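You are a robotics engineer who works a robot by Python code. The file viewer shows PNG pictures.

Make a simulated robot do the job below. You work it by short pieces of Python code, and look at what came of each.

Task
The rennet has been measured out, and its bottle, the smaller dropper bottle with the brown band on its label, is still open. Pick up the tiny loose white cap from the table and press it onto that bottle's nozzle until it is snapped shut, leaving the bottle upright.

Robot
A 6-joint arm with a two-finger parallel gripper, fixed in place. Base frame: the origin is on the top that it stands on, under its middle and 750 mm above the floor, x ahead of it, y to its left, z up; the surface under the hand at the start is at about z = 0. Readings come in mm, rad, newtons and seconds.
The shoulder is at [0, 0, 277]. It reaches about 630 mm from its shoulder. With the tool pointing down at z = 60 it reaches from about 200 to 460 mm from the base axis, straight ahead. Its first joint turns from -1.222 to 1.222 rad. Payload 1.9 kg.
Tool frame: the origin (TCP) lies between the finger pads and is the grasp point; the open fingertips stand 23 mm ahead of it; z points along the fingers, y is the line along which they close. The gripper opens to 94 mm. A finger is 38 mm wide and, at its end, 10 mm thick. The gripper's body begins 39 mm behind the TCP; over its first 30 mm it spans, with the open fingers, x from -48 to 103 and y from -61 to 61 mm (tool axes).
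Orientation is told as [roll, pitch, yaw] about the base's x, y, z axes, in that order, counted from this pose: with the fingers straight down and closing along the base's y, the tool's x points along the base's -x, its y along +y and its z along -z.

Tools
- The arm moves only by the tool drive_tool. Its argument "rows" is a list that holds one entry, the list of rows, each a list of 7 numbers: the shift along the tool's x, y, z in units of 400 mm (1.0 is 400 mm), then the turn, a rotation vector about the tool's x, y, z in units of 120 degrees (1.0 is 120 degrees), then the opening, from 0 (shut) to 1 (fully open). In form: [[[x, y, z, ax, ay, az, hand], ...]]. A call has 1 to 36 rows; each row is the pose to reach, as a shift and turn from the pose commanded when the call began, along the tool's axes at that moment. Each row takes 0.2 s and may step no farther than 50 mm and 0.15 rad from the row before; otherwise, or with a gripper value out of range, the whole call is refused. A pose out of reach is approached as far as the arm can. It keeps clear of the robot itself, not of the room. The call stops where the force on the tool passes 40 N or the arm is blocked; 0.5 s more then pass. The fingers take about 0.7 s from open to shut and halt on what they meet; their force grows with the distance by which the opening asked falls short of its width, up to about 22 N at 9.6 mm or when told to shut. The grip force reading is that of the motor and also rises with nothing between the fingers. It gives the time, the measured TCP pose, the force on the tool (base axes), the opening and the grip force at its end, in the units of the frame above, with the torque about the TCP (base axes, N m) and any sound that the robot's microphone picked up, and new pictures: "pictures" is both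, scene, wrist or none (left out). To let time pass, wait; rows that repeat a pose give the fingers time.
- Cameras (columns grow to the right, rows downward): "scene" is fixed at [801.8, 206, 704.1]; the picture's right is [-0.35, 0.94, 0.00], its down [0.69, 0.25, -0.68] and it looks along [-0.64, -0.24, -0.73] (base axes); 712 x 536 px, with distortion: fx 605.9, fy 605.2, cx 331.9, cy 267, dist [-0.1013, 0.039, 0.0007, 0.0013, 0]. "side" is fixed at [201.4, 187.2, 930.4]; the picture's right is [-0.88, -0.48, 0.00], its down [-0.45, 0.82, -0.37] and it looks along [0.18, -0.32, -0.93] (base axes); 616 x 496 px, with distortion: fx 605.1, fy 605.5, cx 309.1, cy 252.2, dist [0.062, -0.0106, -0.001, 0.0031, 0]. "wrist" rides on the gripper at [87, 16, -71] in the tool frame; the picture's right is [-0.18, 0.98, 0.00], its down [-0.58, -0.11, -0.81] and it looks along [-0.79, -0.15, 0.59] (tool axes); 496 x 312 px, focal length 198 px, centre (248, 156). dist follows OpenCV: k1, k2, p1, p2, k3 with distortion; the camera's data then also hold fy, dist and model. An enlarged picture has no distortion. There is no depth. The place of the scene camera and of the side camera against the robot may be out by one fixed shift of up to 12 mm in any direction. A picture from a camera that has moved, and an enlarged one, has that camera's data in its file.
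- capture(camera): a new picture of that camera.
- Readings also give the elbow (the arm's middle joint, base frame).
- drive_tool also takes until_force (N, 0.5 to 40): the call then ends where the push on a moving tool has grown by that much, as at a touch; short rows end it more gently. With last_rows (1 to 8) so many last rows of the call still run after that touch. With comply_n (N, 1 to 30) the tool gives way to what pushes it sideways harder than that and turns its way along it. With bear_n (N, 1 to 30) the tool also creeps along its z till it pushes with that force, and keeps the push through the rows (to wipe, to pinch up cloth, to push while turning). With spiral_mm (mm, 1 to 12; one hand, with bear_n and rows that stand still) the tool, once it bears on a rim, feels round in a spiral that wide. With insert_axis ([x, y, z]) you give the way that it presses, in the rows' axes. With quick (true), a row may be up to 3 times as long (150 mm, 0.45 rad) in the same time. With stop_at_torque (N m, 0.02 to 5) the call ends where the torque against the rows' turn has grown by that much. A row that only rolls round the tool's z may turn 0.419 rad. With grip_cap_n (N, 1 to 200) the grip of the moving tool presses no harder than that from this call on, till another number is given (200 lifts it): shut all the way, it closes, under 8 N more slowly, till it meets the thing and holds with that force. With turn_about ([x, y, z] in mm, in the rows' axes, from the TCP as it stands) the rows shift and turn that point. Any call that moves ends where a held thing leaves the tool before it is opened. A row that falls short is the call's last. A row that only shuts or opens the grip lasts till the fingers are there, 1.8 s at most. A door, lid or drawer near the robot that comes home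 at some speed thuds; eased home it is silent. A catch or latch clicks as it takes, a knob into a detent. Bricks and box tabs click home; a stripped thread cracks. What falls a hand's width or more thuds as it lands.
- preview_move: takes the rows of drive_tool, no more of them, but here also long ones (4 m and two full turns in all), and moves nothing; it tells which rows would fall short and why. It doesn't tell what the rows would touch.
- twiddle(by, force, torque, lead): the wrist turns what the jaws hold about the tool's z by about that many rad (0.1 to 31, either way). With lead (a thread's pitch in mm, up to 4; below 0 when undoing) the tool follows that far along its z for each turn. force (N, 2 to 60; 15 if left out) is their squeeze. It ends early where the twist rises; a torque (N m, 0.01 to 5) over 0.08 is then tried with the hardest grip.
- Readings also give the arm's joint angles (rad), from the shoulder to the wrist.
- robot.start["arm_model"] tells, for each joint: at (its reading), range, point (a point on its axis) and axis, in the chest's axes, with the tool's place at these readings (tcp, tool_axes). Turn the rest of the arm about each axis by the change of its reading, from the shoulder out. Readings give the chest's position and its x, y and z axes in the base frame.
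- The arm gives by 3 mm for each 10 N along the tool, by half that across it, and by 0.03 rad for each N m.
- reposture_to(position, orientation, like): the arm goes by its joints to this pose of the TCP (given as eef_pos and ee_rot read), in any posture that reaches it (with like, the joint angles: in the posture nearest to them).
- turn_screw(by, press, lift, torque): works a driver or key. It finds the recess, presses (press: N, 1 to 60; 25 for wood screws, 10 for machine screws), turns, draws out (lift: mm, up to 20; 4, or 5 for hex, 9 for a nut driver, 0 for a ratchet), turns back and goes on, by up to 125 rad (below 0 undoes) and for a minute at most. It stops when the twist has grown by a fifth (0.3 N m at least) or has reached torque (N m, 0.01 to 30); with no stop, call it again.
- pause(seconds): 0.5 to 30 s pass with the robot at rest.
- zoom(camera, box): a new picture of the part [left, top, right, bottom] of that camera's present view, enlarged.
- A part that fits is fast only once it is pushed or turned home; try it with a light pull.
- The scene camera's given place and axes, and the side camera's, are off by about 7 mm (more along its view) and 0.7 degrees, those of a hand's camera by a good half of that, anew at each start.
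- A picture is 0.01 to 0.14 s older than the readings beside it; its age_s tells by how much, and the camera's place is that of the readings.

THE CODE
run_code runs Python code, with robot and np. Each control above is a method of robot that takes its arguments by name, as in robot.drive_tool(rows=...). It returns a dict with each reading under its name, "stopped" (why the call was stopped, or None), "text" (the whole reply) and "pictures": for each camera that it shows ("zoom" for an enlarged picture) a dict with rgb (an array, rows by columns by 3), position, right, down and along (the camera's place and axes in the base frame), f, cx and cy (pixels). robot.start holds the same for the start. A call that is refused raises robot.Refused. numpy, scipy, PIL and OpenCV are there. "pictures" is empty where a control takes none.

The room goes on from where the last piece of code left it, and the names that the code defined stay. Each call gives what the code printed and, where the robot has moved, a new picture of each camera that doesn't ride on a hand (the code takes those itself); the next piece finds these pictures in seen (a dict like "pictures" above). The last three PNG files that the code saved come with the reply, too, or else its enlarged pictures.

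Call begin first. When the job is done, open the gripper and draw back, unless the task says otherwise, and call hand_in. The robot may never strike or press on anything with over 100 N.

Request:
begin()

```text
The code runs in /workdir/runs/start0.
time_s: 0.0
eef_pos: [262.4, 192.4, 310.4]
ee_rot: [0.0, 0.0, -0.002]
force: [0.3, -0.2, -0.4]
wrist_torque: [-0.03, 0.02, -0.04]
width: 93.9
grip_force: 0.1
joint angles: [-0.63, 0.407, 0.0, 1.419, -0.463, 1.567, 0.171]
elbow: [101.4, 74.2, 505.3]
chest position: [-0.1, -0.4, 275.8]
chest axes: [[1.0, -0.0002, 0.0], [0.0002, 1.0, 0.0], [0.0, 0.0, 1.0]]
at 0 s; pictures: scene, side
```

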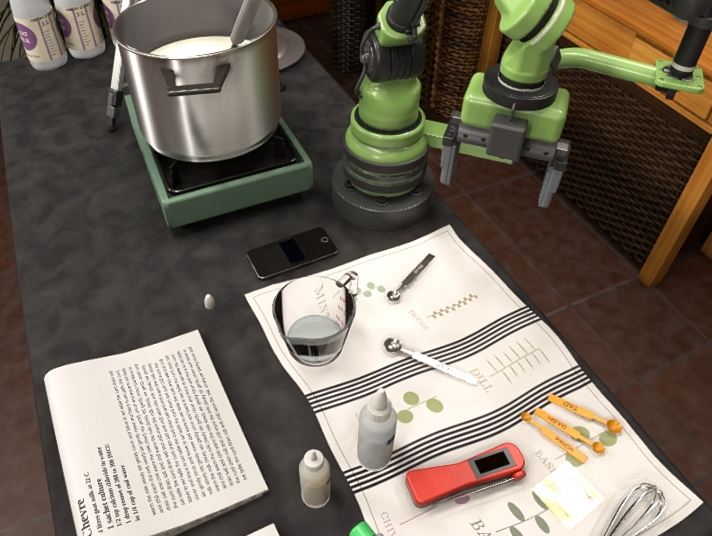

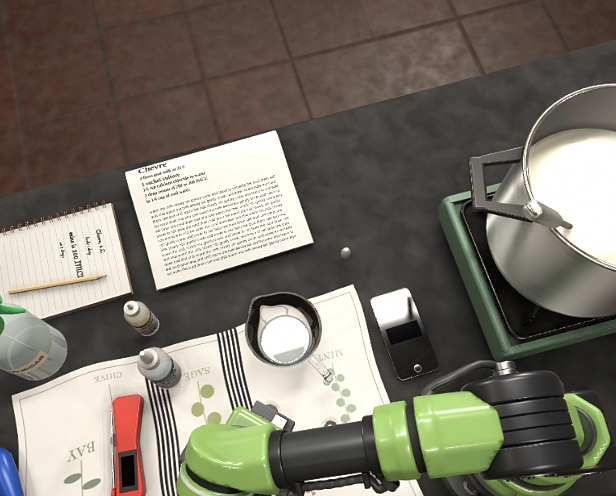

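```python
import json
print({k:(v if k!='pictures' else None) for k,v in robot.start.items()})
from PIL import Image
def save(p,name):
    Image.fromarray(p['rgb']).save(name)
r=robot.zoom(camera='scene',box=[180,275,240,325]); z1=r['pictures']['zoom']; save(z1,'a.png')
print({k:v for k,v in z1.items() if k!='rgb'}, z1['rgb'].shape)
r=robot.zoom(camera='scene',box=[270,380,420,520]); z2=r['pictures']['zoom']; save(z2,'b.png')
r=robot.zoom(camera='side',box=[105,285,205,395]); z3=r['pictures']['zoom']; save(z3,'c.png')
```

```text
{'stopped': None, 'text': 'time_s: 0.0\neef_pos: [262.4, 192.4, 310.4]\nee_rot: [0.0, 0.0, -0.002]\nforce: [0.3, -0.2, -0.4]\nwrist_torque: [-0.03, 0.02, -0.04]\nwidth: 93.9\ngrip_force: 0.1\njoint angles: [-0.63, 0.407, 0.0, 1.419, -0.463, 1.567, 0.171]\nelbow: [101.4, 74.2, 505.3]\nchest position: [-0.1, -0.4, 275.8]\nchest axes: [[1.0, -0.0002, 0.0], [0.0002, 1.0, 0.0], [0.0, 0.0, 1.0]]', 'time_s': 0.0, 'eef_pos': [262.4, 192.4, 310.4], 'ee_rot': [0.0, 0.0, -0.002], 'force': [0.3, -0.2, -0.4], 'wrist_torque': [-0.03, 0.02, -0.04], 'width': 93.9, 'grip_force': 0.1, 'joint angles': [-0.63, 0.407, 0.0, 1.419, -0.463, 1.567, 0.171], 'elbow': [101.4, 74.2, 505.3], 'chest position': [-0.1, -0.4, 275.8], 'chest axes': [[1.0, -0.0002, 0.0], [0.0002, 1.0, 0.0], [0.0, 0.0, 1.0]], 'pictures': None, 'arm_model': {'at': [-0.63024, 0.40596, 0.0, 1.41913, -0.46269, 1.56765, 0.17069], 'range': [[-1.18682, 1.18682], [-1.46608, 2.05949], [0.0, 0.0], [0.03491, 2.56563], [-2.86234, 2.86234], [-2.86234, 2.86234], [-3.00197, 3.00197]], 'point': [[0.0, 0.0, -107.0], [0.0, 0.0, 0.0], [24.7, 18.0, 71.0], [100.3, 73.1, 227.1], [155.8, 113.7, 234.3], [263.5, 192.2, 199.7], [263.5, 192.2, 139.7]], 'axis': [[0.0, 0.0, -1.0], [-0.5893, 0.8079, 0.0], [0.0, 0.0, 0.0], [-0.5893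, 0.8079, 0.0], [0.7819, 0.5704, -0.2515], [-0.1441, 0.8541, -0.4998], [0.0009, 0.0006, -1.0]], 'slides': [False, False, False, False, False, False, False], 'tcp': [263.6, 192.3, 32.7], 'tool_axes': [[-1.0, 0.0031, -0.0008], [0.0031, 1.0, 0.0006], [0.0009, 0.0006, -1.0]]}}
{'position': array([801.8, 206. , 704.1]), 'right': array([-0.3484,  0.9374,  0.    ]), 'down': array([ 0.6859,  0.2549, -0.6816]), 'along': array([-0.6389, -0.2374, -0.7317]), 'f': 6477.4, 'cx': 1667.2, 'cy': -86.2, 'age_s': 0.089} (539, 712, 3)
at 0 s; pictures: a.png, b.png, c.png
```

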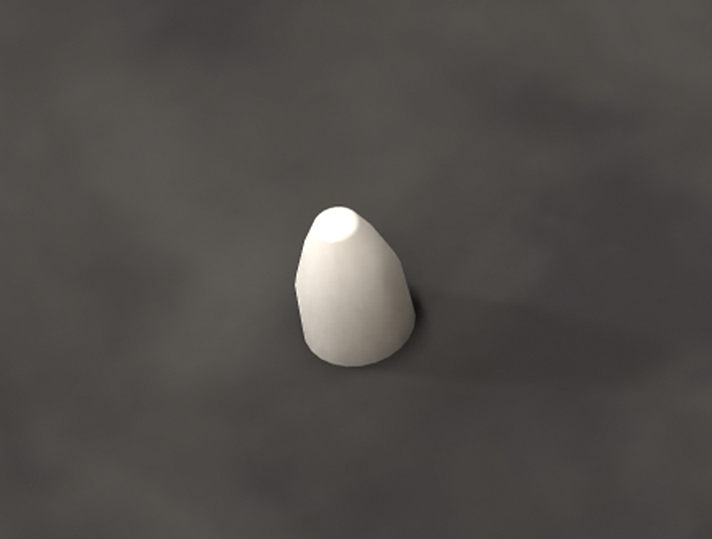

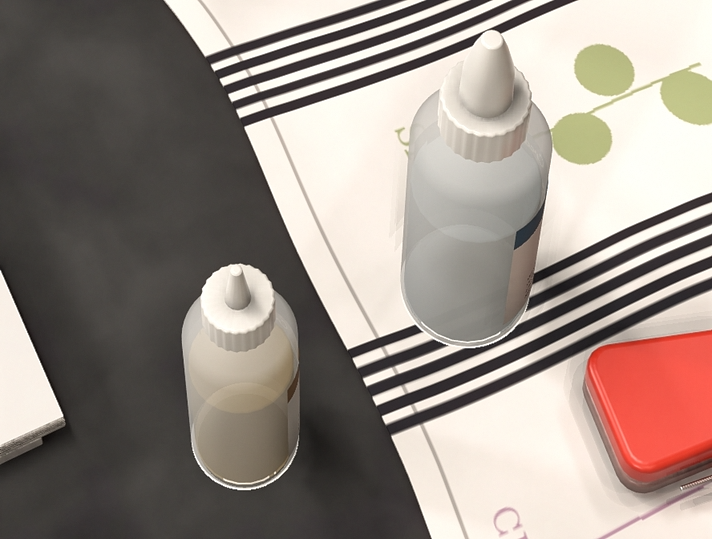

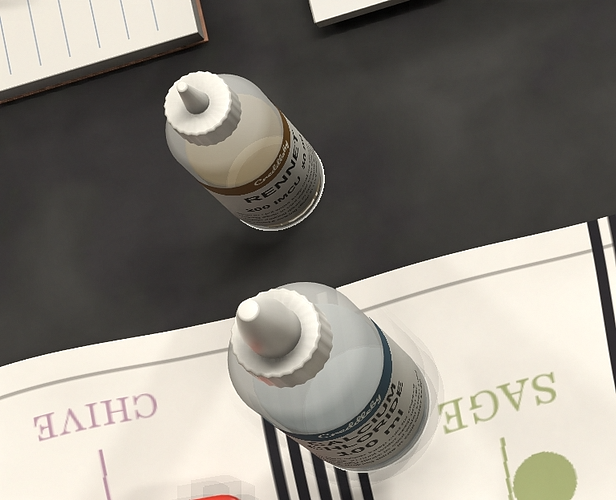

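```python
def ray(p,u,v):
    d=np.array(p['along'])+np.array(p['right'])*(u-p['cx'])/p['f']+np.array(p['down'])*(v-p['cy'])/p.get('fy',p['f'])
    return np.array(p['position'],float), d/np.linalg.norm(d)
def tri(rays):
    A=np.zeros((3,3));b=np.zeros(3)
    for o,d in rays:
        M=np.eye(3)-np.outer(d,d);A+=M;b+=M@o
    x=np.linalg.solve(A,b)
    return x,[np.linalg.norm(np.cross(x-o,d)) for o,d in rays]
def onz(p,u,v,z):
    o,d=ray(p,u,v);return o+d*(z-o[2])/d[2]
def proj(p,X):
    q=np.array(X)-np.array(p['position']);w=q@np.array(p['along'])
    return np.array([p['cx']+p['f']*(q@np.array(p['right']))/w,p['cy']+p['f']*(q@np.array(p['down']))/w])
def zm(cam,box,name=None):
    p=robot.zoom(camera=cam,box=[int(b) for b in box])['pictures']['zoom']
    if name: save(p,name)
    return p
capS0=z1
capD0=zm('side',[320,232,370,272],'a.png')
botS0=zm('scene',[270,442,360,512],'b.png')
botD0=zm('side',[110,293,170,341],'c.png')
for p in (capD0,botS0,botD0): print({k:v for k,v in p.items() if k!='rgb'}, p['rgb'].shape)
```

```text
{'position': array([201.4, 187.2, 930.4]), 'right': array([-0.8768, -0.4808,  0.    ]), 'down': array([-0.4471,  0.8153, -0.368 ]), 'along': array([ 0.1769, -0.3227, -0.9298]), 'f': 7471.1, 'cx': -135.0, 'cy': 252.6, 'age_s': 0.044} (500, 616, 3)
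{'position': array([801.8, 206. , 704.1]), 'right': array([-0.3484,  0.9374,  0.    ]), 'down': array([ 0.6859,  0.2549, -0.6816]), 'along': array([-0.6389, -0.2374, -0.7317]), 'f': 4481.8, 'cx': 484.1, 'cy': -1306.0, 'age_s': 0.089} (539, 712, 3)
{'position': array([201.4, 187.2, 930.4]), 'right': array([-0.8768, -0.4808,  0.    ]), 'down': array([-0.4471,  0.8153, -0.368 ]), 'along': array([ 0.1769, -0.3227, -0.9298]), 'f': 6261.2, 'cx': 2052.4, 'cy': -418.2, 'age_s': 0.044} (500, 616, 3)
at 0 s; pictures: a.png, b.png, c.png
```

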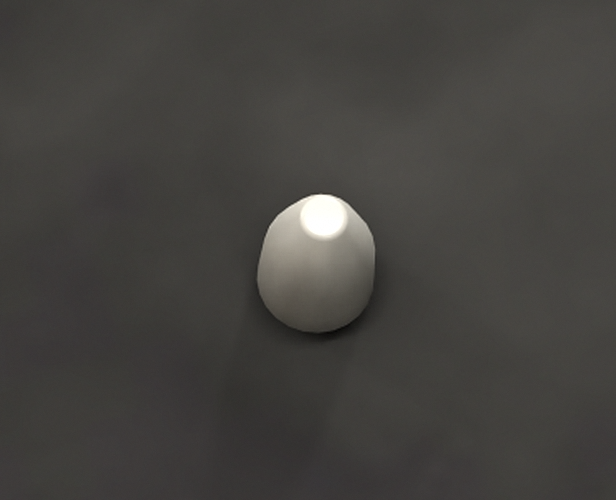

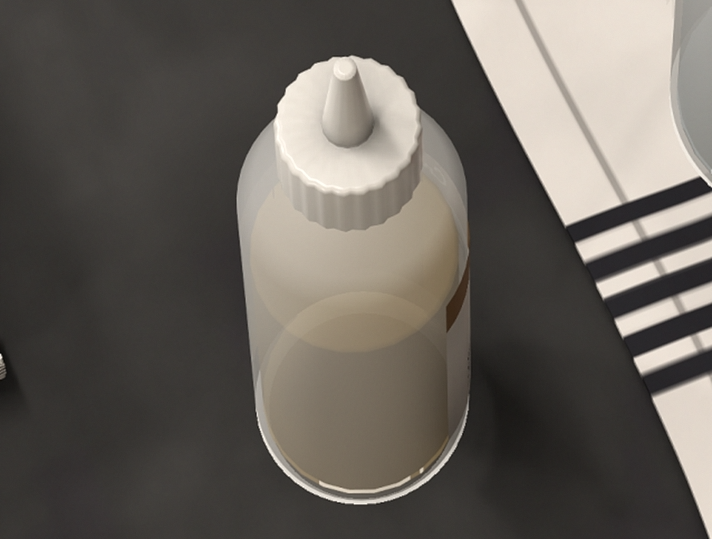

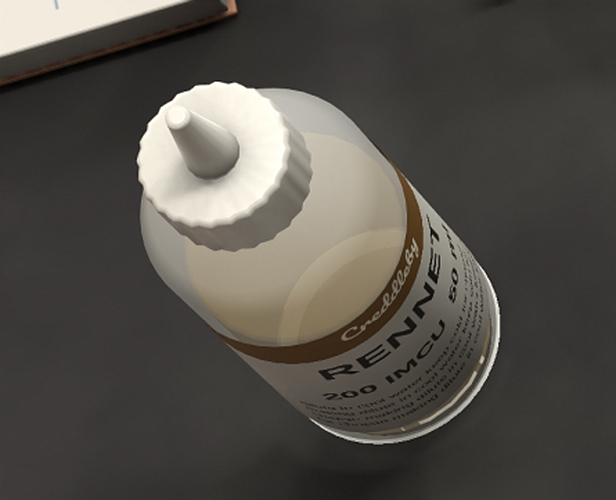

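```python
ct,e=tri([ray(capS0,338,223),ray(capD0,323,216)]);print('cap top',ct,e)
cb,e=tri([ray(capS0,359,322),ray(capD0,315,277)]);print('cap base',cb,e)
nt,e=tri([ray(botS0,344,68),ray(botD0,178,117)]);print('noz top',nt,e)
nb,e=tri([ray(botS0,348,123),ray(botD0,210,151)]);print('noz base',nb,e)
bb,e=tri([ray(botS0,363,412),ray(botD0,394,336)]);print('bot base',bb,e)
def sc(p,X): return ((np.array(X)-p['position'])@p['along'])/p['f']
print('cap dia',112*sc(capS0,cb),116*sc(capD0,cb),'top dia',40*sc(capS0,ct),44*sc(capD0,ct))
print('noz tip dia',22*sc(botS0,nt),'base',52*sc(botS0,nb),'collar',146*sc(botS0,nb),'body',213*sc(botS0,bb))
bt,e=tri([ray(z2,491,39),ray(z3,249,310)]);print('big top',bt,e)
# heights from single view
for p,(a,b) in ((capS0,((338,223),(359,322))),(botS0,((344,68),(363,412))),(botD0,((178,117),(394,336)))):
    B=onz(p,*b,0); o,d=ray(p,*a)
    t=((B-o)[:2]@d[:2])/(d[:2]@d[:2]); print(B,o+t*d)
w=robot.capture(camera='wrist')['pictures']['wrist'];print({k:v for k,v in w.items() if k!='rgb'})
Image.fromarray(w['rgb']).resize((992,624),Image.LANCZOS).save('a.png')
```

```text
cap top [ 324.67418237 -164.09082901   21.81569851] [np.float64(2.441578200720684), np.float64(2.4415782007207216)]
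cap base [ 3.24534957e+02 -1.64331810e+02  1.51243146e-02] [np.float64(2.6315410793293874), np.float64(2.631541079329372)]
noz top [541.19129132  91.70644742 117.48145063] [np.float64(3.250229148329607), np.float64(3.2502291483295997)]
noz base [541.37509263  91.85283031 100.98192397] [np.float64(3.1233040312346585), np.float64(3.123304031234665)]
bot base [541.43526928  91.59576114  -0.89732639] [np.float64(2.7314046286718905), np.float64(2.731404628671895)]
cap dia 15.700477792867611 15.531056282385128 top dia 5.507905462622896 5.771399020737052
noz tip dia 3.0574835313071986 base 7.365086884001972 collar 20.678897789697842 body 33.71239637442414
big top [470.33371128 140.95788657 156.32425304] [np.float64(3.385169186018608), np.float64(3.3851691860186013)]
[ 324.33319339 -167.25545731    0.        ] [ 324.16977692 -167.04622682   21.387371  ]
[541.87859517  88.98858432   0.        ] [541.99606474  88.72834193 119.06430882]
[540.73319102  94.41775055   0.        ] [540.86515124  94.90309614 116.99243098]
{'position': array([176.6, 209.1, 380. ]), 'right': array([1.872e-01, 9.823e-01, 9.000e-04]), 'down': array([ 0.5797, -0.1112,  0.8072]), 'along': array([ 0.793 , -0.1506, -0.5903]), 'f': 197.7, 'cx': 248.0, 'cy': 156.0, 'age_s': 0.039}
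at 0 s; pictures: a.png
```

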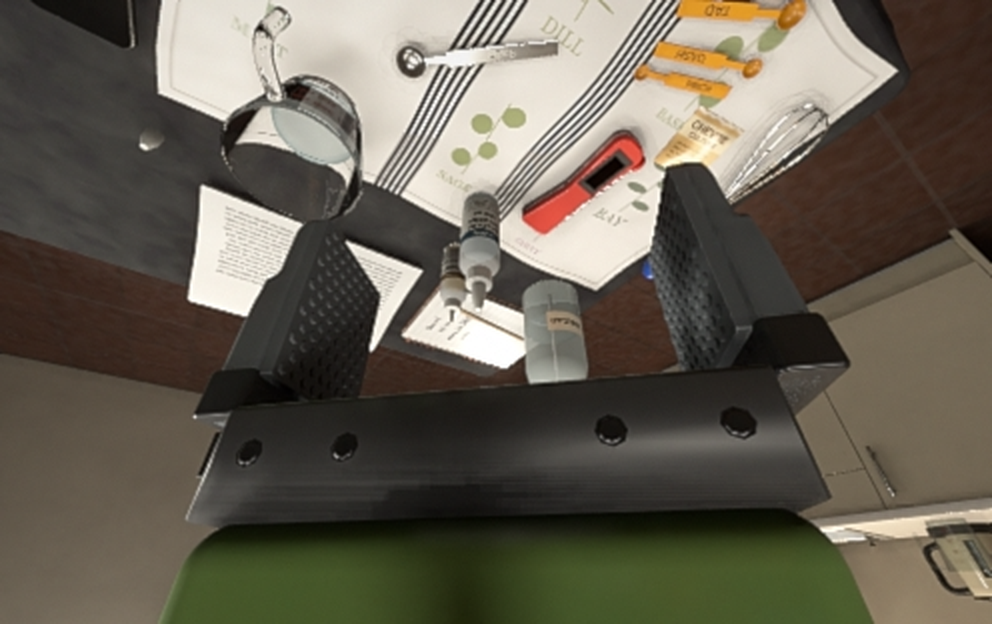

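```python
from scipy.spatial.transform import Rotation as Rot
from scipy.optimize import least_squares
AM=robot.start['arm_model']; CH=np.array(robot.start['chest position'])
def fk(q,pts=False):
    R=np.eye(3);t=np.zeros(3);P=[]
    for i in range(7):
        a=np.array(AM['axis'][i]);p=np.array(AM['point'][i])
        P.append(R@p+t+CH)
        if np.linalg.norm(a)<.5: continue
        Ri=Rot.from_rotvec(a/np.linalg.norm(a)*(q[i]-AM['at'][i])).as_matrix()
        t=R@(p-Ri@p)+t; R=R@Ri
    X=R@np.array(AM['tcp'])+t+CH; M=R@np.array(AM['tool_axes']).T
    return (X,M,P) if pts else (X,M)
R0=np.diag([-1.,1,-1])
def rpy2R(r): return Rot.from_euler('xyz',r).as_matrix()@R0
def R2rpy(R): return Rot.from_matrix(R@R0.T).as_euler('xyz')
def lean(theta,psi,flip=True):
    th,ps=np.radians([theta,psi])
    z=np.array([np.sin(th)*np.cos(ps),np.sin(th)*np.sin(ps),-np.cos(th)])
    x=np.array([np.cos(th)*np.cos(ps),np.cos(th)*np.sin(ps),np.sin(th)])*(1 if flip else -1)
    return np.column_stack([x,np.cross(z,x),z])
idx=[0,1,3,4,5,6]
lo=np.array([AM['range'][i][0] for i in idx]);hi=np.array([AM['range'][i][1] for i in idx])
def full(v):
    q=np.zeros(7);q[idx]=v;return q
def ik1(X,R,q0):
    def f(v):
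        x,m=fk(full(v));return np.r_[x-X,200*Rot.from_matrix(m@R.T).as_rotvec()]
    s=least_squares(f,np.clip(np.array(q0)[idx],lo+1e-3,hi-1e-3),bounds=(lo,hi),max_nfev=60)
    return full(s.x),np.linalg.norm(s.fun)
def ik(X,R,n=14):
    rng=np.random.default_rng(0);out=[]
    for k in range(n):
        v=rng.uniform(lo,hi);v[0]=-np.arctan2(X[1],X[0]);v[1]=.8;v[2]=1.
        q,e=ik1(X,R,full(v))
        if e<1 and not any(np.abs(q-o).max()<.05 for o in out): out.append(q)
    return out
np.set_printoptions(precision=3,suppress=True)
for th in (40,45,50):
  for ps in (10,25,40):
    print('bot',th,ps,ik(np.array([541,92,130.]),lean(th,ps)))
for ps in (-60,-45,-27,-10,10):
    print('cap',ps,ik(np.array([322,-162,30.]),lean(45,ps)))
zm('scene',[400,0,712,236],'a.png');zm('side',[0,200,300,496],'b.png');zm('wrist',[80,50,440,280],'c.png')
```

```text
bot 40 10 [array([-0.166,  1.252,  0.   ,  0.816, -0.086,  0.435,  3.002])]
bot 40 25 [array([-0.106,  1.283,  0.   ,  0.744,  0.318,  0.565,  2.326]), array([-0.105,  1.283,  0.   ,  0.746, -2.535, -0.563, -0.529])]
bot 40 40 [array([-0.051,  1.417,  0.   ,  0.436,  0.337,  0.917,  1.942]), array([-0.051,  1.415,  0.   ,  0.441, -2.32 , -0.914, -0.719])]
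bot 45 10 []
bot 45 25 [array([-0.098,  1.245,  0.   ,  0.887,  0.665,  0.4  ,  2.061]), array([-0.098,  1.244,  0.   ,  0.889, -2.272, -0.399, -0.882])]
bot 45 40 [array([-0.037,  1.346,  0.   ,  0.651,  0.616,  0.748,  1.746]), array([-0.037,  1.345,  0.   ,  0.653, -2.137, -0.746, -1.011])]
bot 50 10 [array([-0.168,  1.199,  0.   ,  1.056,  0.369,  0.017,  2.759]), array([-0.167,  1.199,  0.   ,  1.057, -2.729, -0.016, -0.409])]
bot 50 25 [array([-0.09 ,  1.226,  0.   ,  0.991,  1.195,  0.318,  1.569]), array([-0.09 ,  1.226,  0.   ,  0.993, -1.783, -0.318, -1.416])]
bot 50 40 [array([-0.023,  1.317,  0.   ,  0.773,  0.899,  0.669,  1.5  ]), array([-0.023,  1.317,  0.   ,  0.776, -1.896, -0.668, -1.3  ])]
cap -60 [array([ 0.222,  1.183,  0.   ,  1.97 , -2.569,  0.925, -0.233]), array([ 0.222,  1.183,  0.   ,  1.97 ,  1.062, -0.924, -2.887])]
cap -45 [array([ 0.316,  1.178,  0.   ,  2.064,  0.703, -1.024, -2.809])]
cap -27 [array([ 0.462,  1.178,  0.   ,  2.108,  2.856,  1.088, -0.293]), array([ 0.462,  1.178,  0.   ,  2.108,  0.302, -1.088, -2.846])]
cap -10 [array([ 0.601,  1.178,  0.   ,  2.072,  2.476,  1.035, -0.336]), array([ 0.601,  1.178,  0.   ,  2.072, -0.11 , -1.035, -2.922])]
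cap 10 [array([ 0.725,  1.185,  0.   ,  1.943,  1.993,  0.906, -0.224]), array([ 0.724,  1.185,  0.   ,  1.944, -0.67 , -0.906, -2.889])]
at 0 s; pictures: a.png, b.png, c.png
```

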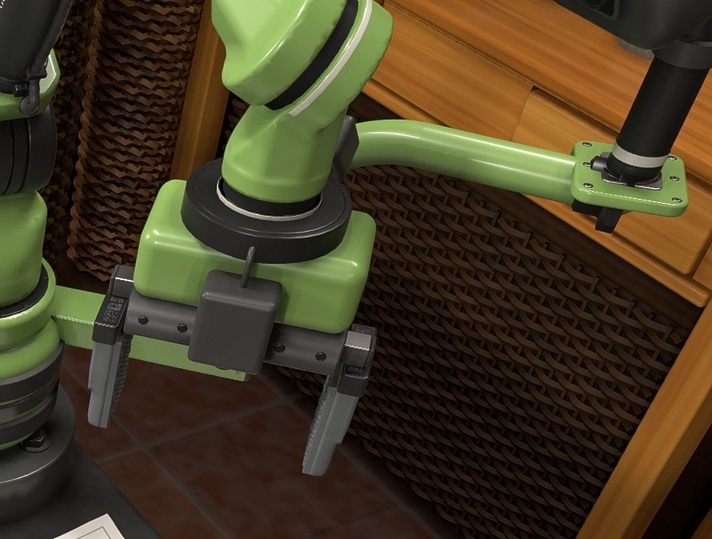

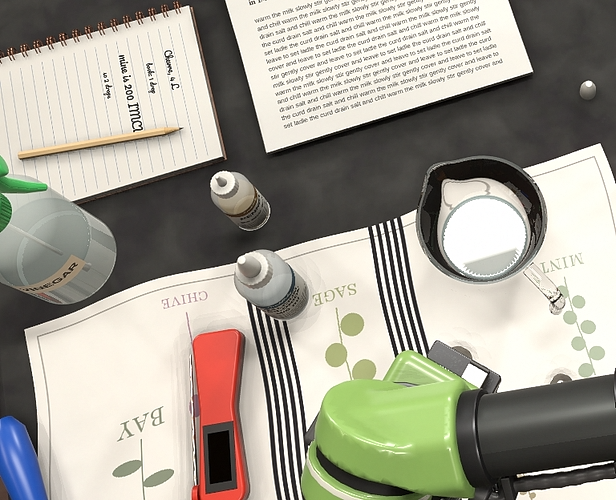

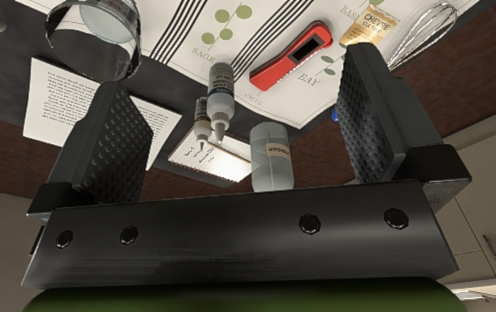

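```python
import cv2
S0=robot.capture(camera='scene')['pictures']['scene'];D0=robot.capture(camera='side')['pictures']['side']
print({k:v for k,v in S0.items() if k!='rgb'})
def rayd(p,u,v):
    if 'dist' in p:
        K=np.array([[p['f'],0,p['cx']],[0,p['fy'],p['cy']],[0,0,1]])
        x,y=cv2.undistortPoints(np.array([[[u,v]]],float),K,np.array(p['dist'],float))[0,0]
        d=np.array(p['along'])+x*np.array(p['right'])+y*np.array(p['down'])
        return np.array(p['position'],float),d/np.linalg.norm(d)
    return ray(p,u,v)
print('cup rim centre',tri([rayd(S0,314,317),rayd(D0,283,328)]))
print('cup handle',tri([rayd(S0,352,274),rayd(D0,328,378)]))
print('pot handle',tri([rayd(S0,195,88),rayd(D0,476,183)]))
print('stove corner',tri([rayd(S0,165,207),rayd(D0,440,197)]), tri([rayd(S0,312,166),rayd(D0,501,357)]))
print('phone',tri([rayd(S0,292,252),rayd(D0,403,334)]))
print('spray nozzle',tri([rayd(S0,362,528),rayd(D0,22,311)]))
o,d=rayd(D0,38,350);print('spray base',o+d*(-o[2]/d[2]))
for nm,(u,v) in dict(bookA=(313,243),bookB=(157,290)).items():
    o,d=rayd(D0,u,v);print(nm,o+d*((8-o[2])/d[2]))
zm('scene',[560,0,712,115],'a.png');zm('scene',[420,95,580,215],'b.png')
Image.fromarray(D0['rgb']).resize((1232,992),Image.LANCZOS).save('c.png')
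```

```text
{'position': array([801.8, 206. , 704.1]), 'right': array([-0.348,  0.937,  0.   ]), 'down': array([ 0.686,  0.255, -0.682]), 'along': array([-0.639, -0.237, -0.732]), 'f': 605.9, 'cx': 331.9, 'cy': 267.0, 'fy': 605.2, 'dist': array([-0.101,  0.039,  0.001,  0.001,  0.   ]), 'model': 'radial', 'age_s': 0.089}
cup rim centre (array([341.536,  10.24 ,  69.83 ]), [np.float64(0.6424031771312024), np.float64(0.6424031771312347)])
cup handle (array([250.869,  37.317,  69.724]), [np.float64(5.6008139485698765), np.float64(5.600813948569896)])
pot handle (array([ 192.915, -213.137,  283.845]), [np.float64(2.0512093513887475), np.float64(2.0512093513886827)])
stove corner (array([ 228.618, -285.935,   81.478]), [np.float64(0.36665165841259223), np.float64(0.36665165841258746)]) (array([  51.932, -103.547,   79.459]), [np.float64(4.604562504947456), np.float64(4.604562504947433)])
phone (array([184.206, -87.968,   6.211]), [np.float64(4.036955802576517), np.float64(4.036955802576527)])
spray nozzle (array([622.95 , 169.918, 185.849]), [np.float64(3.325907899924897), np.float64(3.3259078999249465)])
spray base [666.987 207.332   0.   ]
bookA [ 379.094 -150.323    8.   ]
bookB [558.717  40.808   8.   ]
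at 0 s; pictures: a.png, b.png, c.png
```

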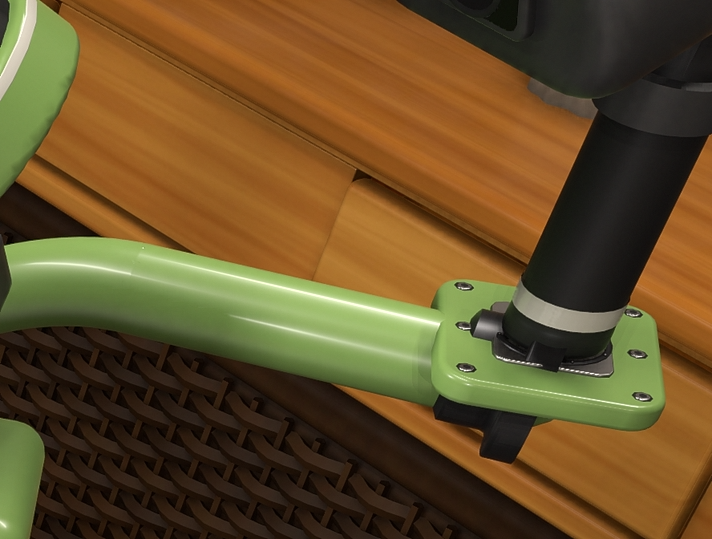

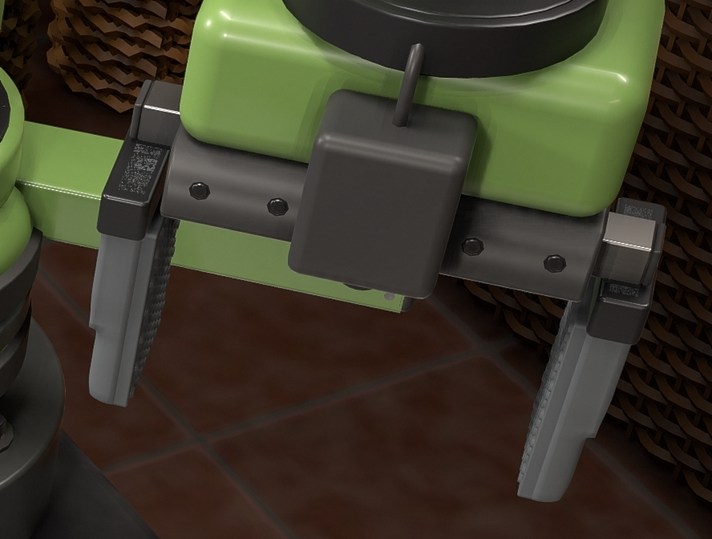

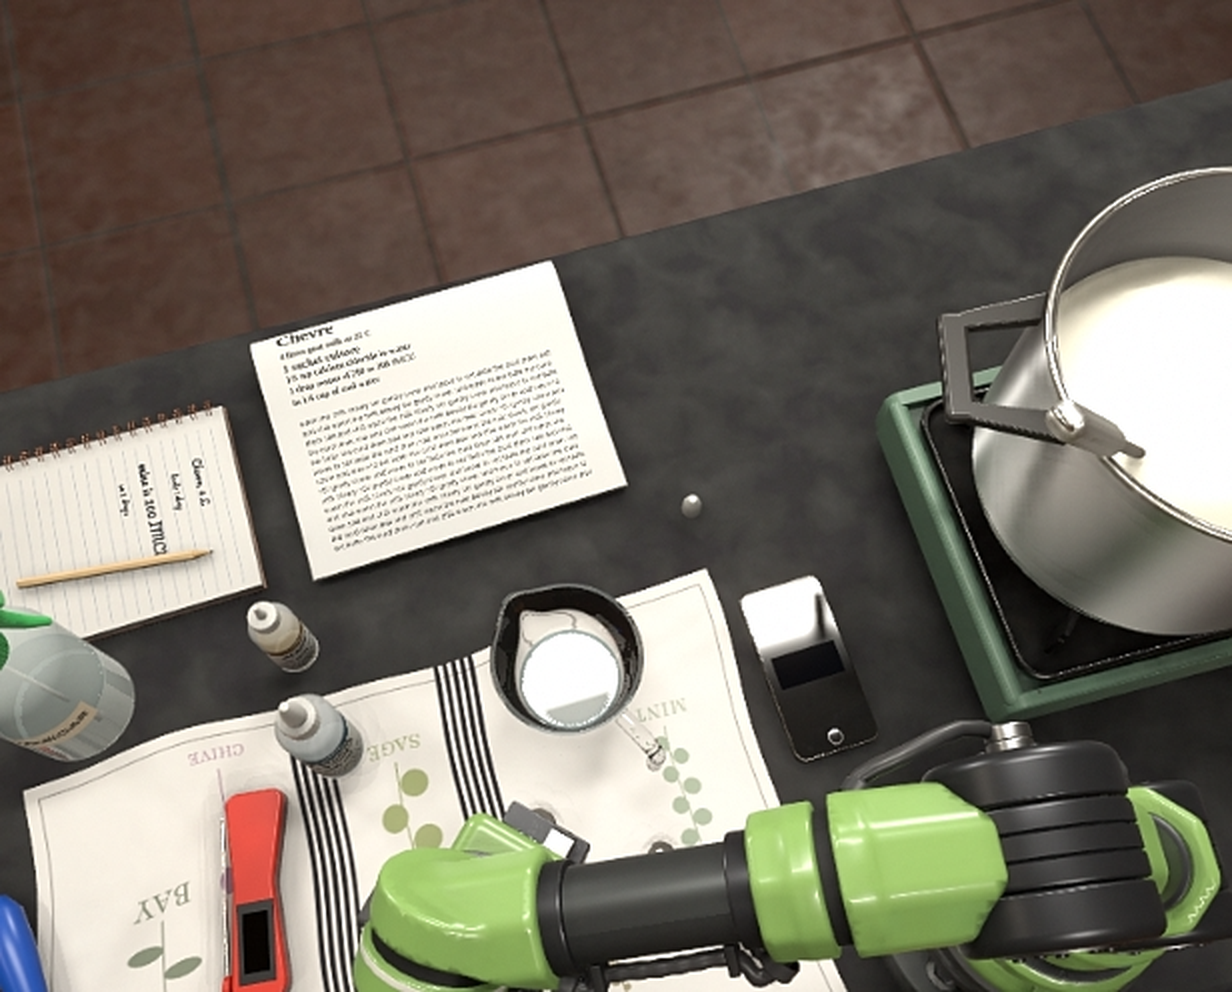

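```python
q0=np.array(robot.start['joint angles'])
Xs=np.array([420,20,300.]);Rs=lean(48,-30)
sol=ik(Xs,Rs,25);print(sol)
qa=[q for q in sol if q[5]<0][0]
for s in np.linspace(0,1,11):
    X,M=fk(q0+(qa-q0)*s);print(round(s,1),X,'cam',X+M@[103,16,-60])
for th in (45,48,52):
    q=np.array([0.316,1.178,0,2.064,0.703,-1.024,-2.809]);print(th)
    path=[([322,-162,30],-45),([322,-162,120],-45),([340,-140,200],-35),([400,-90,220],-20),([450,-40,220],0),([490,10,215],20),([520,60,200],35),([541,92,170],38),([541,92,130],38)]
    for X,ps in path:
        q,e=ik1(np.array(X,float),lean(th,ps),q);print(X,ps,q,round(e,2))
```

```text
[array([-0.258,  0.465,  0.   ,  1.646,  2.29 , -0.754,  1.725]), array([-0.258,  0.465,  0.   ,  1.647, -1.243,  0.754, -1.807])]
0.0 [263.716 191.847 308.187] cam [160.714 208.186 368.103]
0.1 [277.249 220.45  306.267] cam [176.292 240.016 368.646]
0.2 [297.752 244.329 312.991] cam [201.304 270.518 379.911]
0.3 [325.614 258.232 326.003] cam [237.486 292.335 400.412]
0.4 [359.037 257.886 341.326] cam [283.709 298.336 425.918]
0.5 [394.068 241.115 354.304] cam [335.531 283.552 450.423]
0.6 [425.283 208.563 360.738] cam [385.809 246.782 467.731]
0.7 [446.96  163.807 357.929] cam [426.294 191.298 473.183]
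0.8 [454.442 112.778 345.354] cam [449.77  124.331 464.983]
0.9 [445.304  62.579 324.813] cam [452.037  55.401 444.686]
1.0 [420.  20. 300.] cam [433.071  -6.022 416.698]
45
[322, -162, 30] -45 [ 0.316  1.178  0.     2.064  0.703 -1.024 -2.809] 0.0
[322, -162, 120] -45 [ 0.318  0.81   0.     2.221  0.727 -0.804 -3.002] 1.47
[340, -140, 200] -35 [ 0.357  0.509  0.     2.26   0.357 -0.524 -3.002] 21.12
[400, -90, 220] -20 [ 0.233  0.531  0.     1.972  0.036 -0.169 -3.002] 17.47
[450, -40, 220] 0 [ 0.119  0.651  0.     1.717 -1.445 -0.097 -1.732] 0.0
[490, 10, 215] 20 [ 0.079  0.813  0.     1.403 -2.015 -0.406 -1.205] 0.0
[520, 60, 200] 35 [ 0.017  1.021  0.     1.028 -2.116 -0.68  -1.059] 0.0
[541, 92, 170] 38 [-0.044  1.23   0.     0.713 -2.205 -0.761 -0.896] 0.0
[541, 92, 130] 38 [-0.044  1.325  0.     0.7   -2.143 -0.692 -1.014] 0.0
48
[322, -162, 30] -45 [ 0.305  1.203  0.     2.074  0.738 -1.125 -2.76 ] 0.0
[322, -162, 120] -45 [ 0.305  0.829  0.     2.237  0.752 -0.899 -2.954] 0.0
[340, -140, 200] -35 [ 0.331  0.525  0.     2.291  0.447 -0.646 -3.002] 17.68
[400, -90, 220] -20 [ 0.228  0.535  0.     2.022  0.11  -0.302 -3.002] 17.4
[450, -40, 220] 0 [ 0.121  0.649  0.     1.761 -0.677 -0.158 -2.471] 0.0
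[490, 10, 215] 20 [ 0.086  0.807  0.     1.451 -1.752 -0.383 -1.482] 0.0
[520, 60, 200] 35 [ 0.026  1.01   0.     1.086 -1.971 -0.638 -1.228] 0.0
[541, 92, 170] 38 [-0.036  1.208  0.     0.795 -2.076 -0.694 -1.065] 0.0
[541, 92, 130] 38 [-0.036  1.307  0.     0.775 -1.993 -0.639 -1.197] 0.0
52
[322, -162, 30] -45 [ 0.291  1.24   0.     2.081  0.79  -1.257 -2.696] 0.0
[322, -162, 120] -45 [ 0.291  0.863  0.     2.262  0.781 -1.044 -2.872] 0.0
[340, -140, 200] -35 [ 0.298  0.546  0.     2.317  0.547 -0.778 -3.002] 11.8
[400, -90, 220] -20 [ 0.214  0.548  0.     2.082  0.215 -0.479 -3.002] 15.72
[450, -40, 220] 0 [ 0.123  0.652  0.     1.816 -0.332 -0.288 -2.752] 0.0
[490, 10, 215] 20 [ 0.094  0.805  0.     1.51  -1.386 -0.4   -1.844] 0.0
[520, 60, 200] 35 [ 0.037  1.002  0.     1.153 -1.753 -0.612 -1.463] 0.0
[541, 92, 170] 38 [-0.026  1.191  0.     0.882 -1.872 -0.64  -1.301] 0.0
[541, 92, 130] 38 [-0.026  1.294  0.     0.853 -1.766 -0.606 -1.445] 0.0
at 0 s; pictures: none, as the robot has not moved
```

```python
def interp(X0,Ra,X1,Rb,s):
    rv=Rot.from_matrix(Ra.T@Rb).as_rotvec()
    return X0+(X1-X0)*s,Ra@Rot.from_rotvec(rv*s).as_matrix()
def simpath(q,wps,n=6,show=True):
    X0,Ra=fk(q)
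    for X1,Rb in wps:
        X1=np.array(X1,float)
        for s in np.linspace(0,1,n+1)[1:]:
            X,R=interp(X0,Ra,X1,Rb,s);q,e=ik1(X,R,q)
            if show: print(X.round(),q,round(e,1),'wrist',fk(q,True)[2][5].round())
        X0,Ra=X1,Rb
        if show: print()
    return q
q=simpath(q0,[([400,-60,240],lean(47,-65)),([325,-160,100],lean(47,-65)),([325,-160,30],lean(47,-65))])
print(ik(np.array([541,92,180.]),lean(47,40),25))
```

```text
[286. 150. 297.] [-0.532  0.491  0.     1.346 -0.624  1.724 -0.288] 0.0 wrist [297. 174. 462.]
[309. 108. 285.] [-0.458  0.565  0.     1.304 -0.799  1.793 -0.684] 0.0 wrist [322. 158. 444.]
[332.  66. 274.] [-0.394  0.617  0.     1.314 -0.95   1.746 -0.998] 0.0 wrist [339. 141. 423.]
[355.  24. 263.] [-0.329  0.645  0.     1.379 -1.072  1.592 -1.225] 0.0 wrist [347. 118. 400.]
[377. -18. 251.] [-0.25   0.659  0.     1.477 -1.193  1.364 -1.38 ] 0.0 wrist [350.  89. 377.]
[400. -60. 240.] [-0.146  0.673  0.     1.578 -1.35   1.098 -1.476] 0.0 wrist [348.  51. 354.]

[388. -77. 217.] [-0.102  0.68   0.     1.703 -1.432  0.992 -1.309] 0.0 wrist [336.  34. 331.]
[375. -93. 193.] [-0.055  0.703  0.     1.809 -1.549  0.908 -1.13 ] 0.0 wrist [323.  17. 307.]
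[ 362. -110.  170.] [-0.004  0.741  0.     1.896 -1.702  0.85  -0.94 ] 0.0 wrist [311.   1. 284.]
[ 350. -127.  147.] [ 0.052  0.793  0.     1.965 -1.883  0.822 -0.748] 0.0 wrist [298. -16. 261.]
[ 338. -143.  123.] [ 0.112  0.858  0.     2.016 -2.078  0.826 -0.57 ] 0.0 wrist [286. -33. 237.]
[ 325. -160.  100.] [ 0.177  0.932  0.     2.048 -2.269  0.858 -0.421] 0.0 wrist [273. -49. 214.]

[ 325. -160.   88.] [ 0.177  0.977  0.     2.033 -2.302  0.874 -0.387] 0.0 wrist [273. -49. 202.]
[ 325. -160.   77.] [ 0.177  1.022  0.     2.015 -2.332  0.89  -0.358] 0.0 wrist [273. -49. 191.]
[ 325. -160.   65.] [ 0.177  1.068  0.     1.994 -2.358  0.905 -0.332] 0.0 wrist [273. -49. 179.]
[ 325. -160.   53.] [ 0.177  1.113  0.     1.971 -2.381  0.919 -0.309] 0.0 wrist [273. -49. 167.]
[ 325. -160.   42.] [ 0.177  1.158  0.     1.945 -2.4    0.931 -0.29 ] 0.0 wrist [273. -49. 156.]
[ 325. -160.   30.] [ 0.177  1.203  0.     1.917 -2.417  0.943 -0.274] 0.0 wrist [273. -49. 144.]

[array([-0.031,  1.214,  0.   ,  0.719,  0.601,  0.788,  1.762]), array([-0.031,  1.213,  0.   ,  0.722, -2.129, -0.787, -0.972])]
at 0 s; pictures: none, as the robot has not moved
```

```python
ST={'X':np.array(robot.start['eef_pos'],float),'R':rpy2R(robot.start['ee_rot']),'g':1.0,'r':robot.start}
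def meas(r=None):
    r=r or ST['r'];return np.array(r['eef_pos'],float),rpy2R(r['ee_rot'])
def brief(r):
    print('t',r['time_s'],'pos',r['eef_pos'],'rot',r['ee_rot'],'F',r['force'],'T',r['wrist_torque'],'w',r['width'],'gf',r['grip_force'],'stop',r['stopped'])
    print('   q',r['joint angles'], [l for l in r['text'].split('\n') if not l.startswith(('time_s','eef_pos','ee_rot','force','wrist_torque','width','grip_force','joint angles','elbow','chest'))])
def mkrows(X1,R1,g,step=25,astep=0.08,hold=0,ease=True):
    X0,Ra=ST['X'],ST['R']
    d=Ra.T@(np.array(X1,float)-X0);rv=Rot.from_matrix(Ra.T@R1).as_rotvec()
    n=int(max(1,np.ceil(np.linalg.norm(d)/step),np.ceil(np.linalg.norm(rv)/astep)))
    ss=list(np.linspace(0,1,n+1)[1:])+[1.]*hold
    return [[*map(float,d*s/400),*map(float,rv*s/np.radians(120)),float(g)] for s in ss]
def go(X1=None,R1=None,g=None,step=25,astep=0.08,hold=0,quiet=False,**kw):
    X1=ST['X'] if X1 is None else np.array(X1,float);R1=ST['R'] if R1 is None else R1;g=ST['g'] if g is None else g
    rows=mkrows(X1,R1,g,step,astep,hold);assert len(rows)<=36,len(rows)
    r=robot.drive_tool(rows=[rows],**kw);ST['r']=r;ST['g']=g
    if r['stopped']: ST['X'],ST['R']=meas(r)
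    else: ST['X'],ST['R']=X1,R1
    if not quiet:
        brief(r);X,R=meas(r);print('   err',X-X1,np.degrees(Rot.from_matrix(R@R1.T).as_rotvec()))
    return r
rows=mkrows([400,-60,240],lean(47,-65),1.0);print(len(rows))
print(robot.preview_move(rows=[rows])['text'])
```

```text
27
every row is in reach
at 0 s; pictures: scene, side
```

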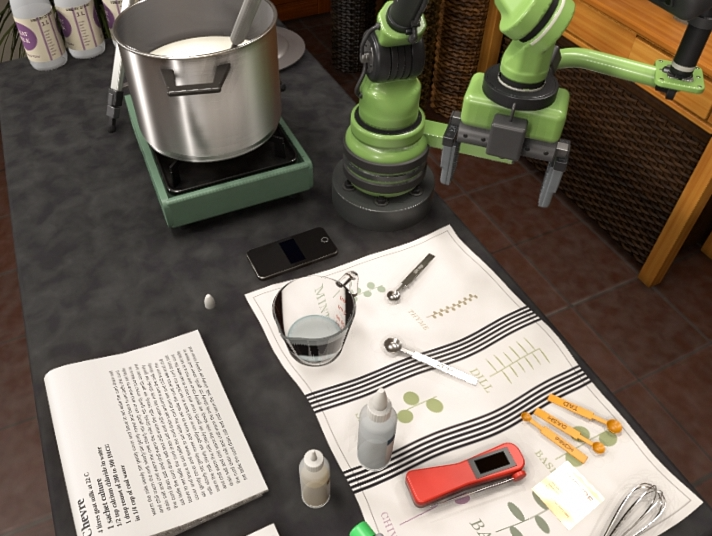

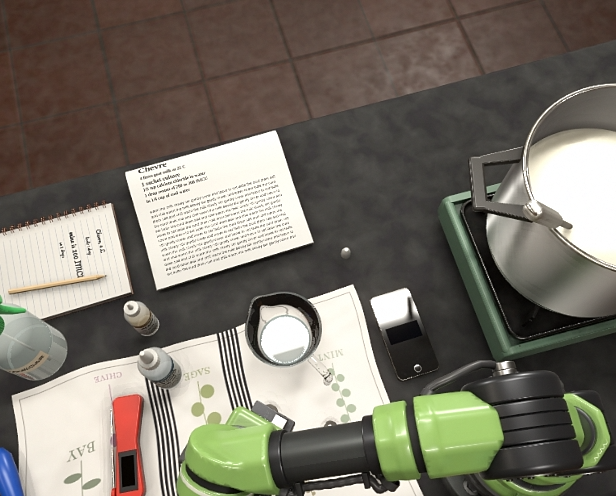

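```python
r=go([400,-60,240],lean(47,-65),1.0,hold=2)
w=robot.capture(camera='wrist')['pictures']['wrist']
Image.fromarray(w['rgb']).resize((992,624),Image.LANCZOS).save('a.png')
u=proj(S0,r['eef_pos']);print(u)
zm('scene',[u[0]-70,u[1]-60,u[0]+80,u[1]+55],'b.png')
```

```text
t 6.0 pos [401.1, -60.8, 239.5] rot [0.007, 0.819, 2.009] F [0.9, -0.4, -0.8] T [0.0, 0.02, 0.01] w 93.9 gf 0.1 stop None
   q [-0.141, 0.682, 0.0, 1.569, -1.349, 1.098, -1.48] ['mean force: [0.02, -0.4, -0.11]', "joints allow a turn about the tool's z of: [4.363, -1.396]"]
   err [ 1.1 -0.8 -0.5] [-0.048  0.28  -0.186]
[230.354 242.944]
at 6 s; pictures: scene, side, a.png, b.png
```

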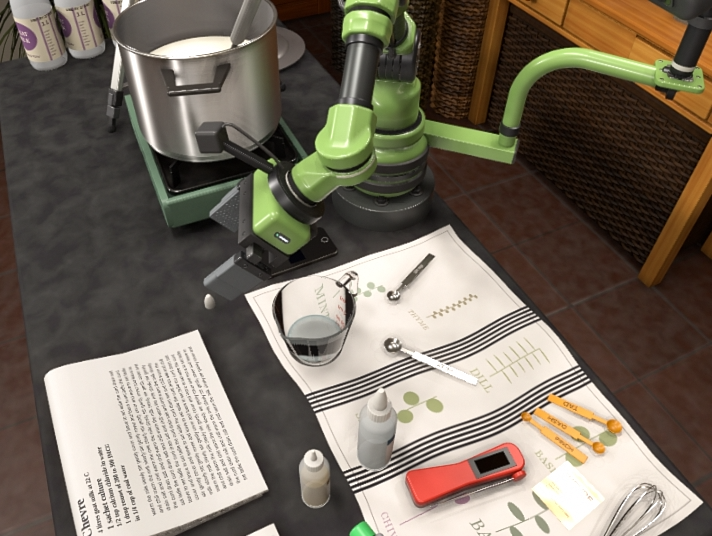

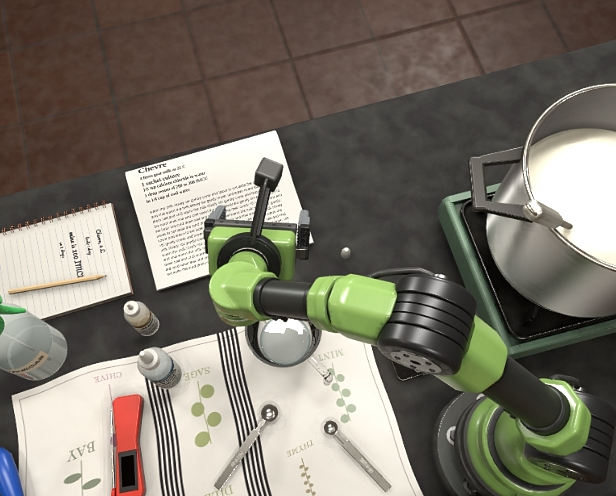

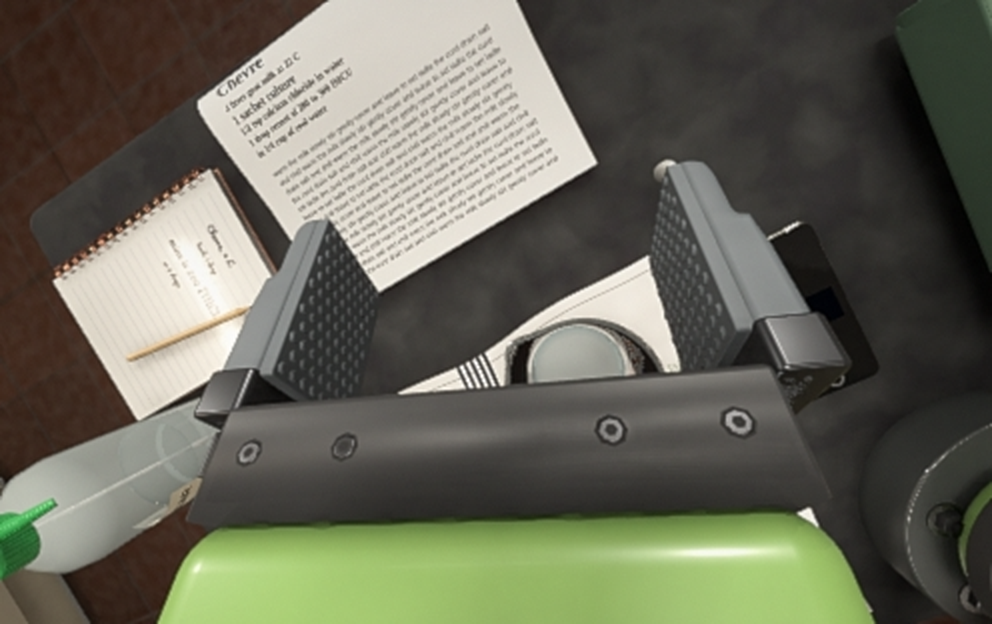

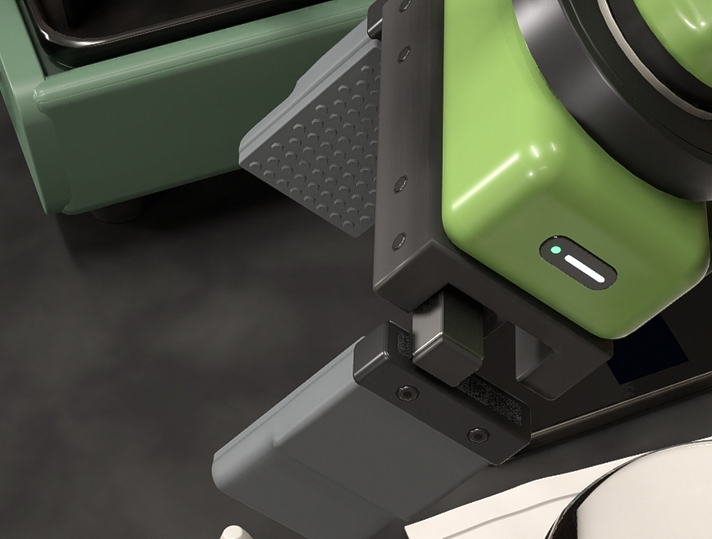

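```python
RP=lean(47,-65)
corner=np.array([-19,0,23.])
off=RP@corner;print(off)
OBS=[]
def wz(X,half=42,name=None):
    w=robot.capture(camera='wrist')['pictures']['wrist'];u=proj(w,X)
    hw=half;hh=half*312/496
    cx=np.clip(u[0],hw,496-hw);cy=np.clip(u[1],hh,312-hh)
    return zm('wrist',[round(cx-hw),round(cy-hh),round(cx+hw),round(cy+hh)],name)
def fz(cam,X,half=40,name=None):
    p=S0 if cam=='scene' else D0;H,W=p['rgb'].shape[:2]
    q=np.array(X)-p['position'];c=np.array([[q@p['right'],q@p['down'],q@p['along']]])
    K=np.array([[p['f'],0,p['cx']],[0,p['fy'],p['cy']],[0,0,1]])
    u=cv2.projectPoints(c,np.zeros(3),np.zeros(3),K,np.array(p['dist'],float))[0][0,0]
    hw=half;hh=half*H/W
    cx=np.clip(u[0],hw,W-hw);cy=np.clip(u[1],hh,H-hh)
    return zm(cam,[round(cx-hw),round(cy-hh),round(cx+hw),round(cy+hh)],name)
capX=np.array([324.6,-164.2,0])
go(capX-off+[0,0,70],RP,g=0.5,hold=3)
w1=wz(capX+[0,0,15],80,'a.png');s1=fz('scene',capX+[0,0,50],70,'b.png');d1=fz('side',capX+[0,0,50],60,'c.png');r1=ST['r']
```

```text
[  1.633  -3.501 -29.582]
t 8.2 pos [324.2, -160.5, 97.6] rot [0.003, 0.82, 2.007] F [0.7, -1.2, -0.1] T [0.02, -0.03, -0.02] w 47.4 gf 0.0 stop None
   q [0.18, 0.946, 0.0, 2.047, -2.279, 0.864, -0.412] ['mean force: [-0.55, -0.12, -0.31]', "joints allow a turn about the tool's z of: [3.316, -2.618]"]
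   err [ 1.233  0.199 -1.982] [-0.034  0.114 -0.133]
at 8 s; pictures: scene, side, a.png, b.png, c.png
```

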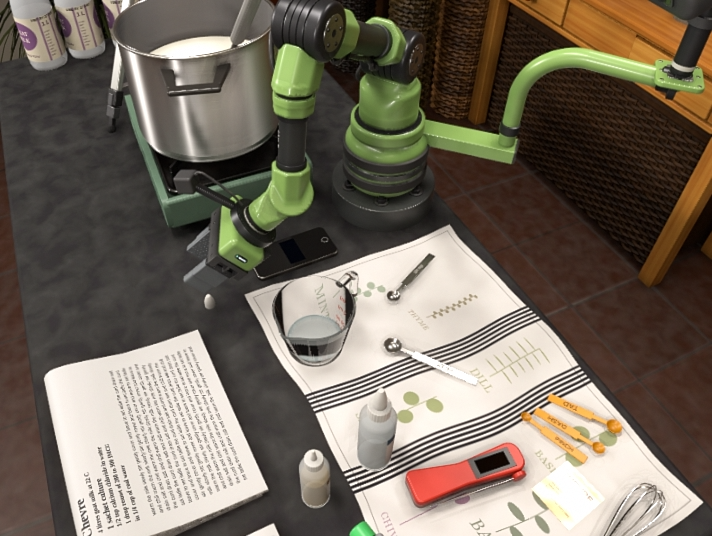

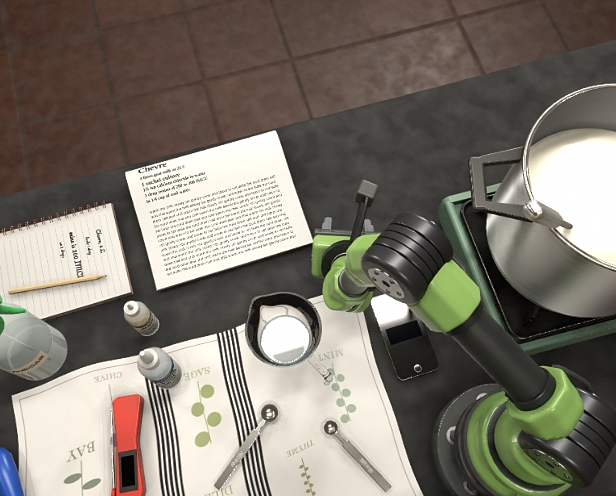

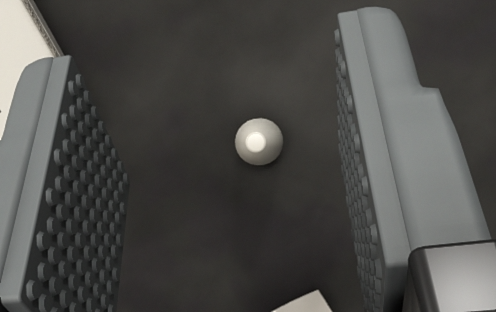

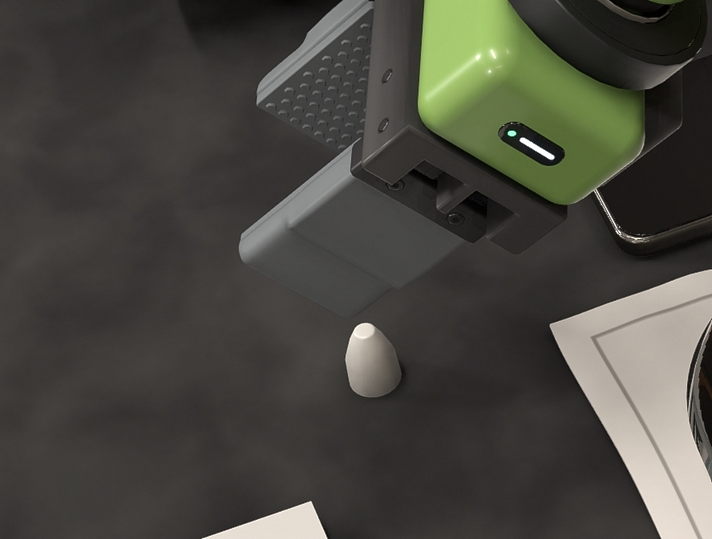

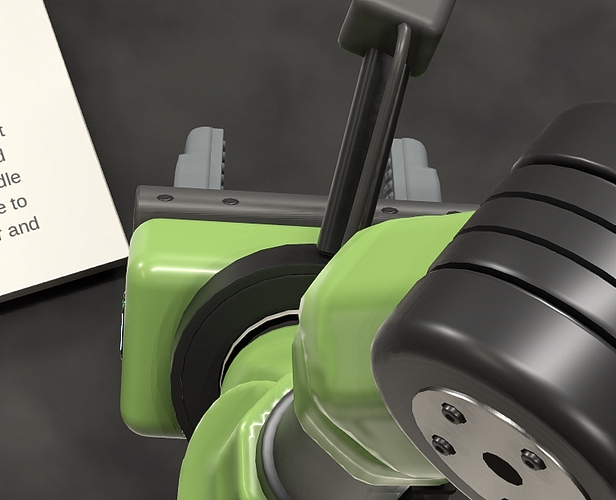

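```python
from scipy import ndimage as ndi
def blob(p,guess,rad=60,frac=0.5,lowp=50):
    g=p['rgb'].astype(float).mean(2);H,W=g.shape
    yy,xx=np.mgrid[:H,:W];m=(xx-guess[0])**2+(yy-guess[1])**2<rad**2
    gs=ndi.gaussian_filter(g,2);i=np.argmax(np.where(m,gs,0));y,x=divmod(i,W)
    th=gs[y,x]-frac*60
    lab,n=ndi.label(ndi.gaussian_filter(g,.7)>th);mm=ndi.binary_fill_holes(lab==lab[y,x])
    return np.array([xx[mm].mean(),yy[mm].mean()]),np.sqrt(mm.sum()/np.pi)
CAL=[]
poses=[((0,0,70),47,-65),((25,10,60),47,-65),((-15,-10,60),47,-65),((0,0,55),35,-65),((0,0,60),55,-65),((0,0,60),47,-85),((5,0,65),40,-55),((15,-25,100),47,-65),((0,0,40),47,-65)]
tiles=[]
for d,th,ps in poses:
    R=lean(th,ps);r=go(capX+d-R@corner,R,g=0.8,hold=3,quiet=True)
    X,Rm=meas(r);p=wz(capX+[0,0,20],42);u,rr=blob(p,proj(p,capX+[0,0,22]),70)
    CAL.append((X,Rm,p,u));print(X,r['stopped'],u,rr,proj(p,capX+[0,0,22]))
    im=p['rgb'].copy();cv2.circle(im,(int(round(u[0])),int(round(u[1]))),int(rr),(255,0,0),1);tiles.append(im)
Image.fromarray(np.vstack([np.hstack(tiles[i*3:i*3+3]) for i in range(3)])).save('a.png')
```

```text
[ 323.7 -159.2   97.6] None [259.46  122.839] 17.000746355818674 [245.758 158.109]
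[ 348.2 -148.5   88.1] None [255.118 120.87 ] 16.878606226063 [249.607 156.781]
[ 310.5 -168.9   90. ] None [259.29  129.833] 17.508067294678487 [242.867 157.841]
[ 325.  -165.9   84.4] None [258.387 119.814] 20.16139193252045 [249.925 159.624]
[ 321.2 -158.5   87.5] None [264.802 127.405] 17.823390990813817 [245.204 154.631]
[ 325.6 -159.8   87.8] None [242.478 126.001] 18.098090310392436 [244.18  153.976]
[ 330.3 -165.    92.2] None [264.617 130.151] 18.601151746109178 [246.405 158.762]
[ 339.2 -185.   128.1] None [253.811 129.077] 15.450968080927584 [249.668 157.745]
[ 323.2 -160.    66.7] None [252.597 122.579] 19.67396303746374 [248.34  155.048]
at 21 s; pictures: scene, side, a.png
```

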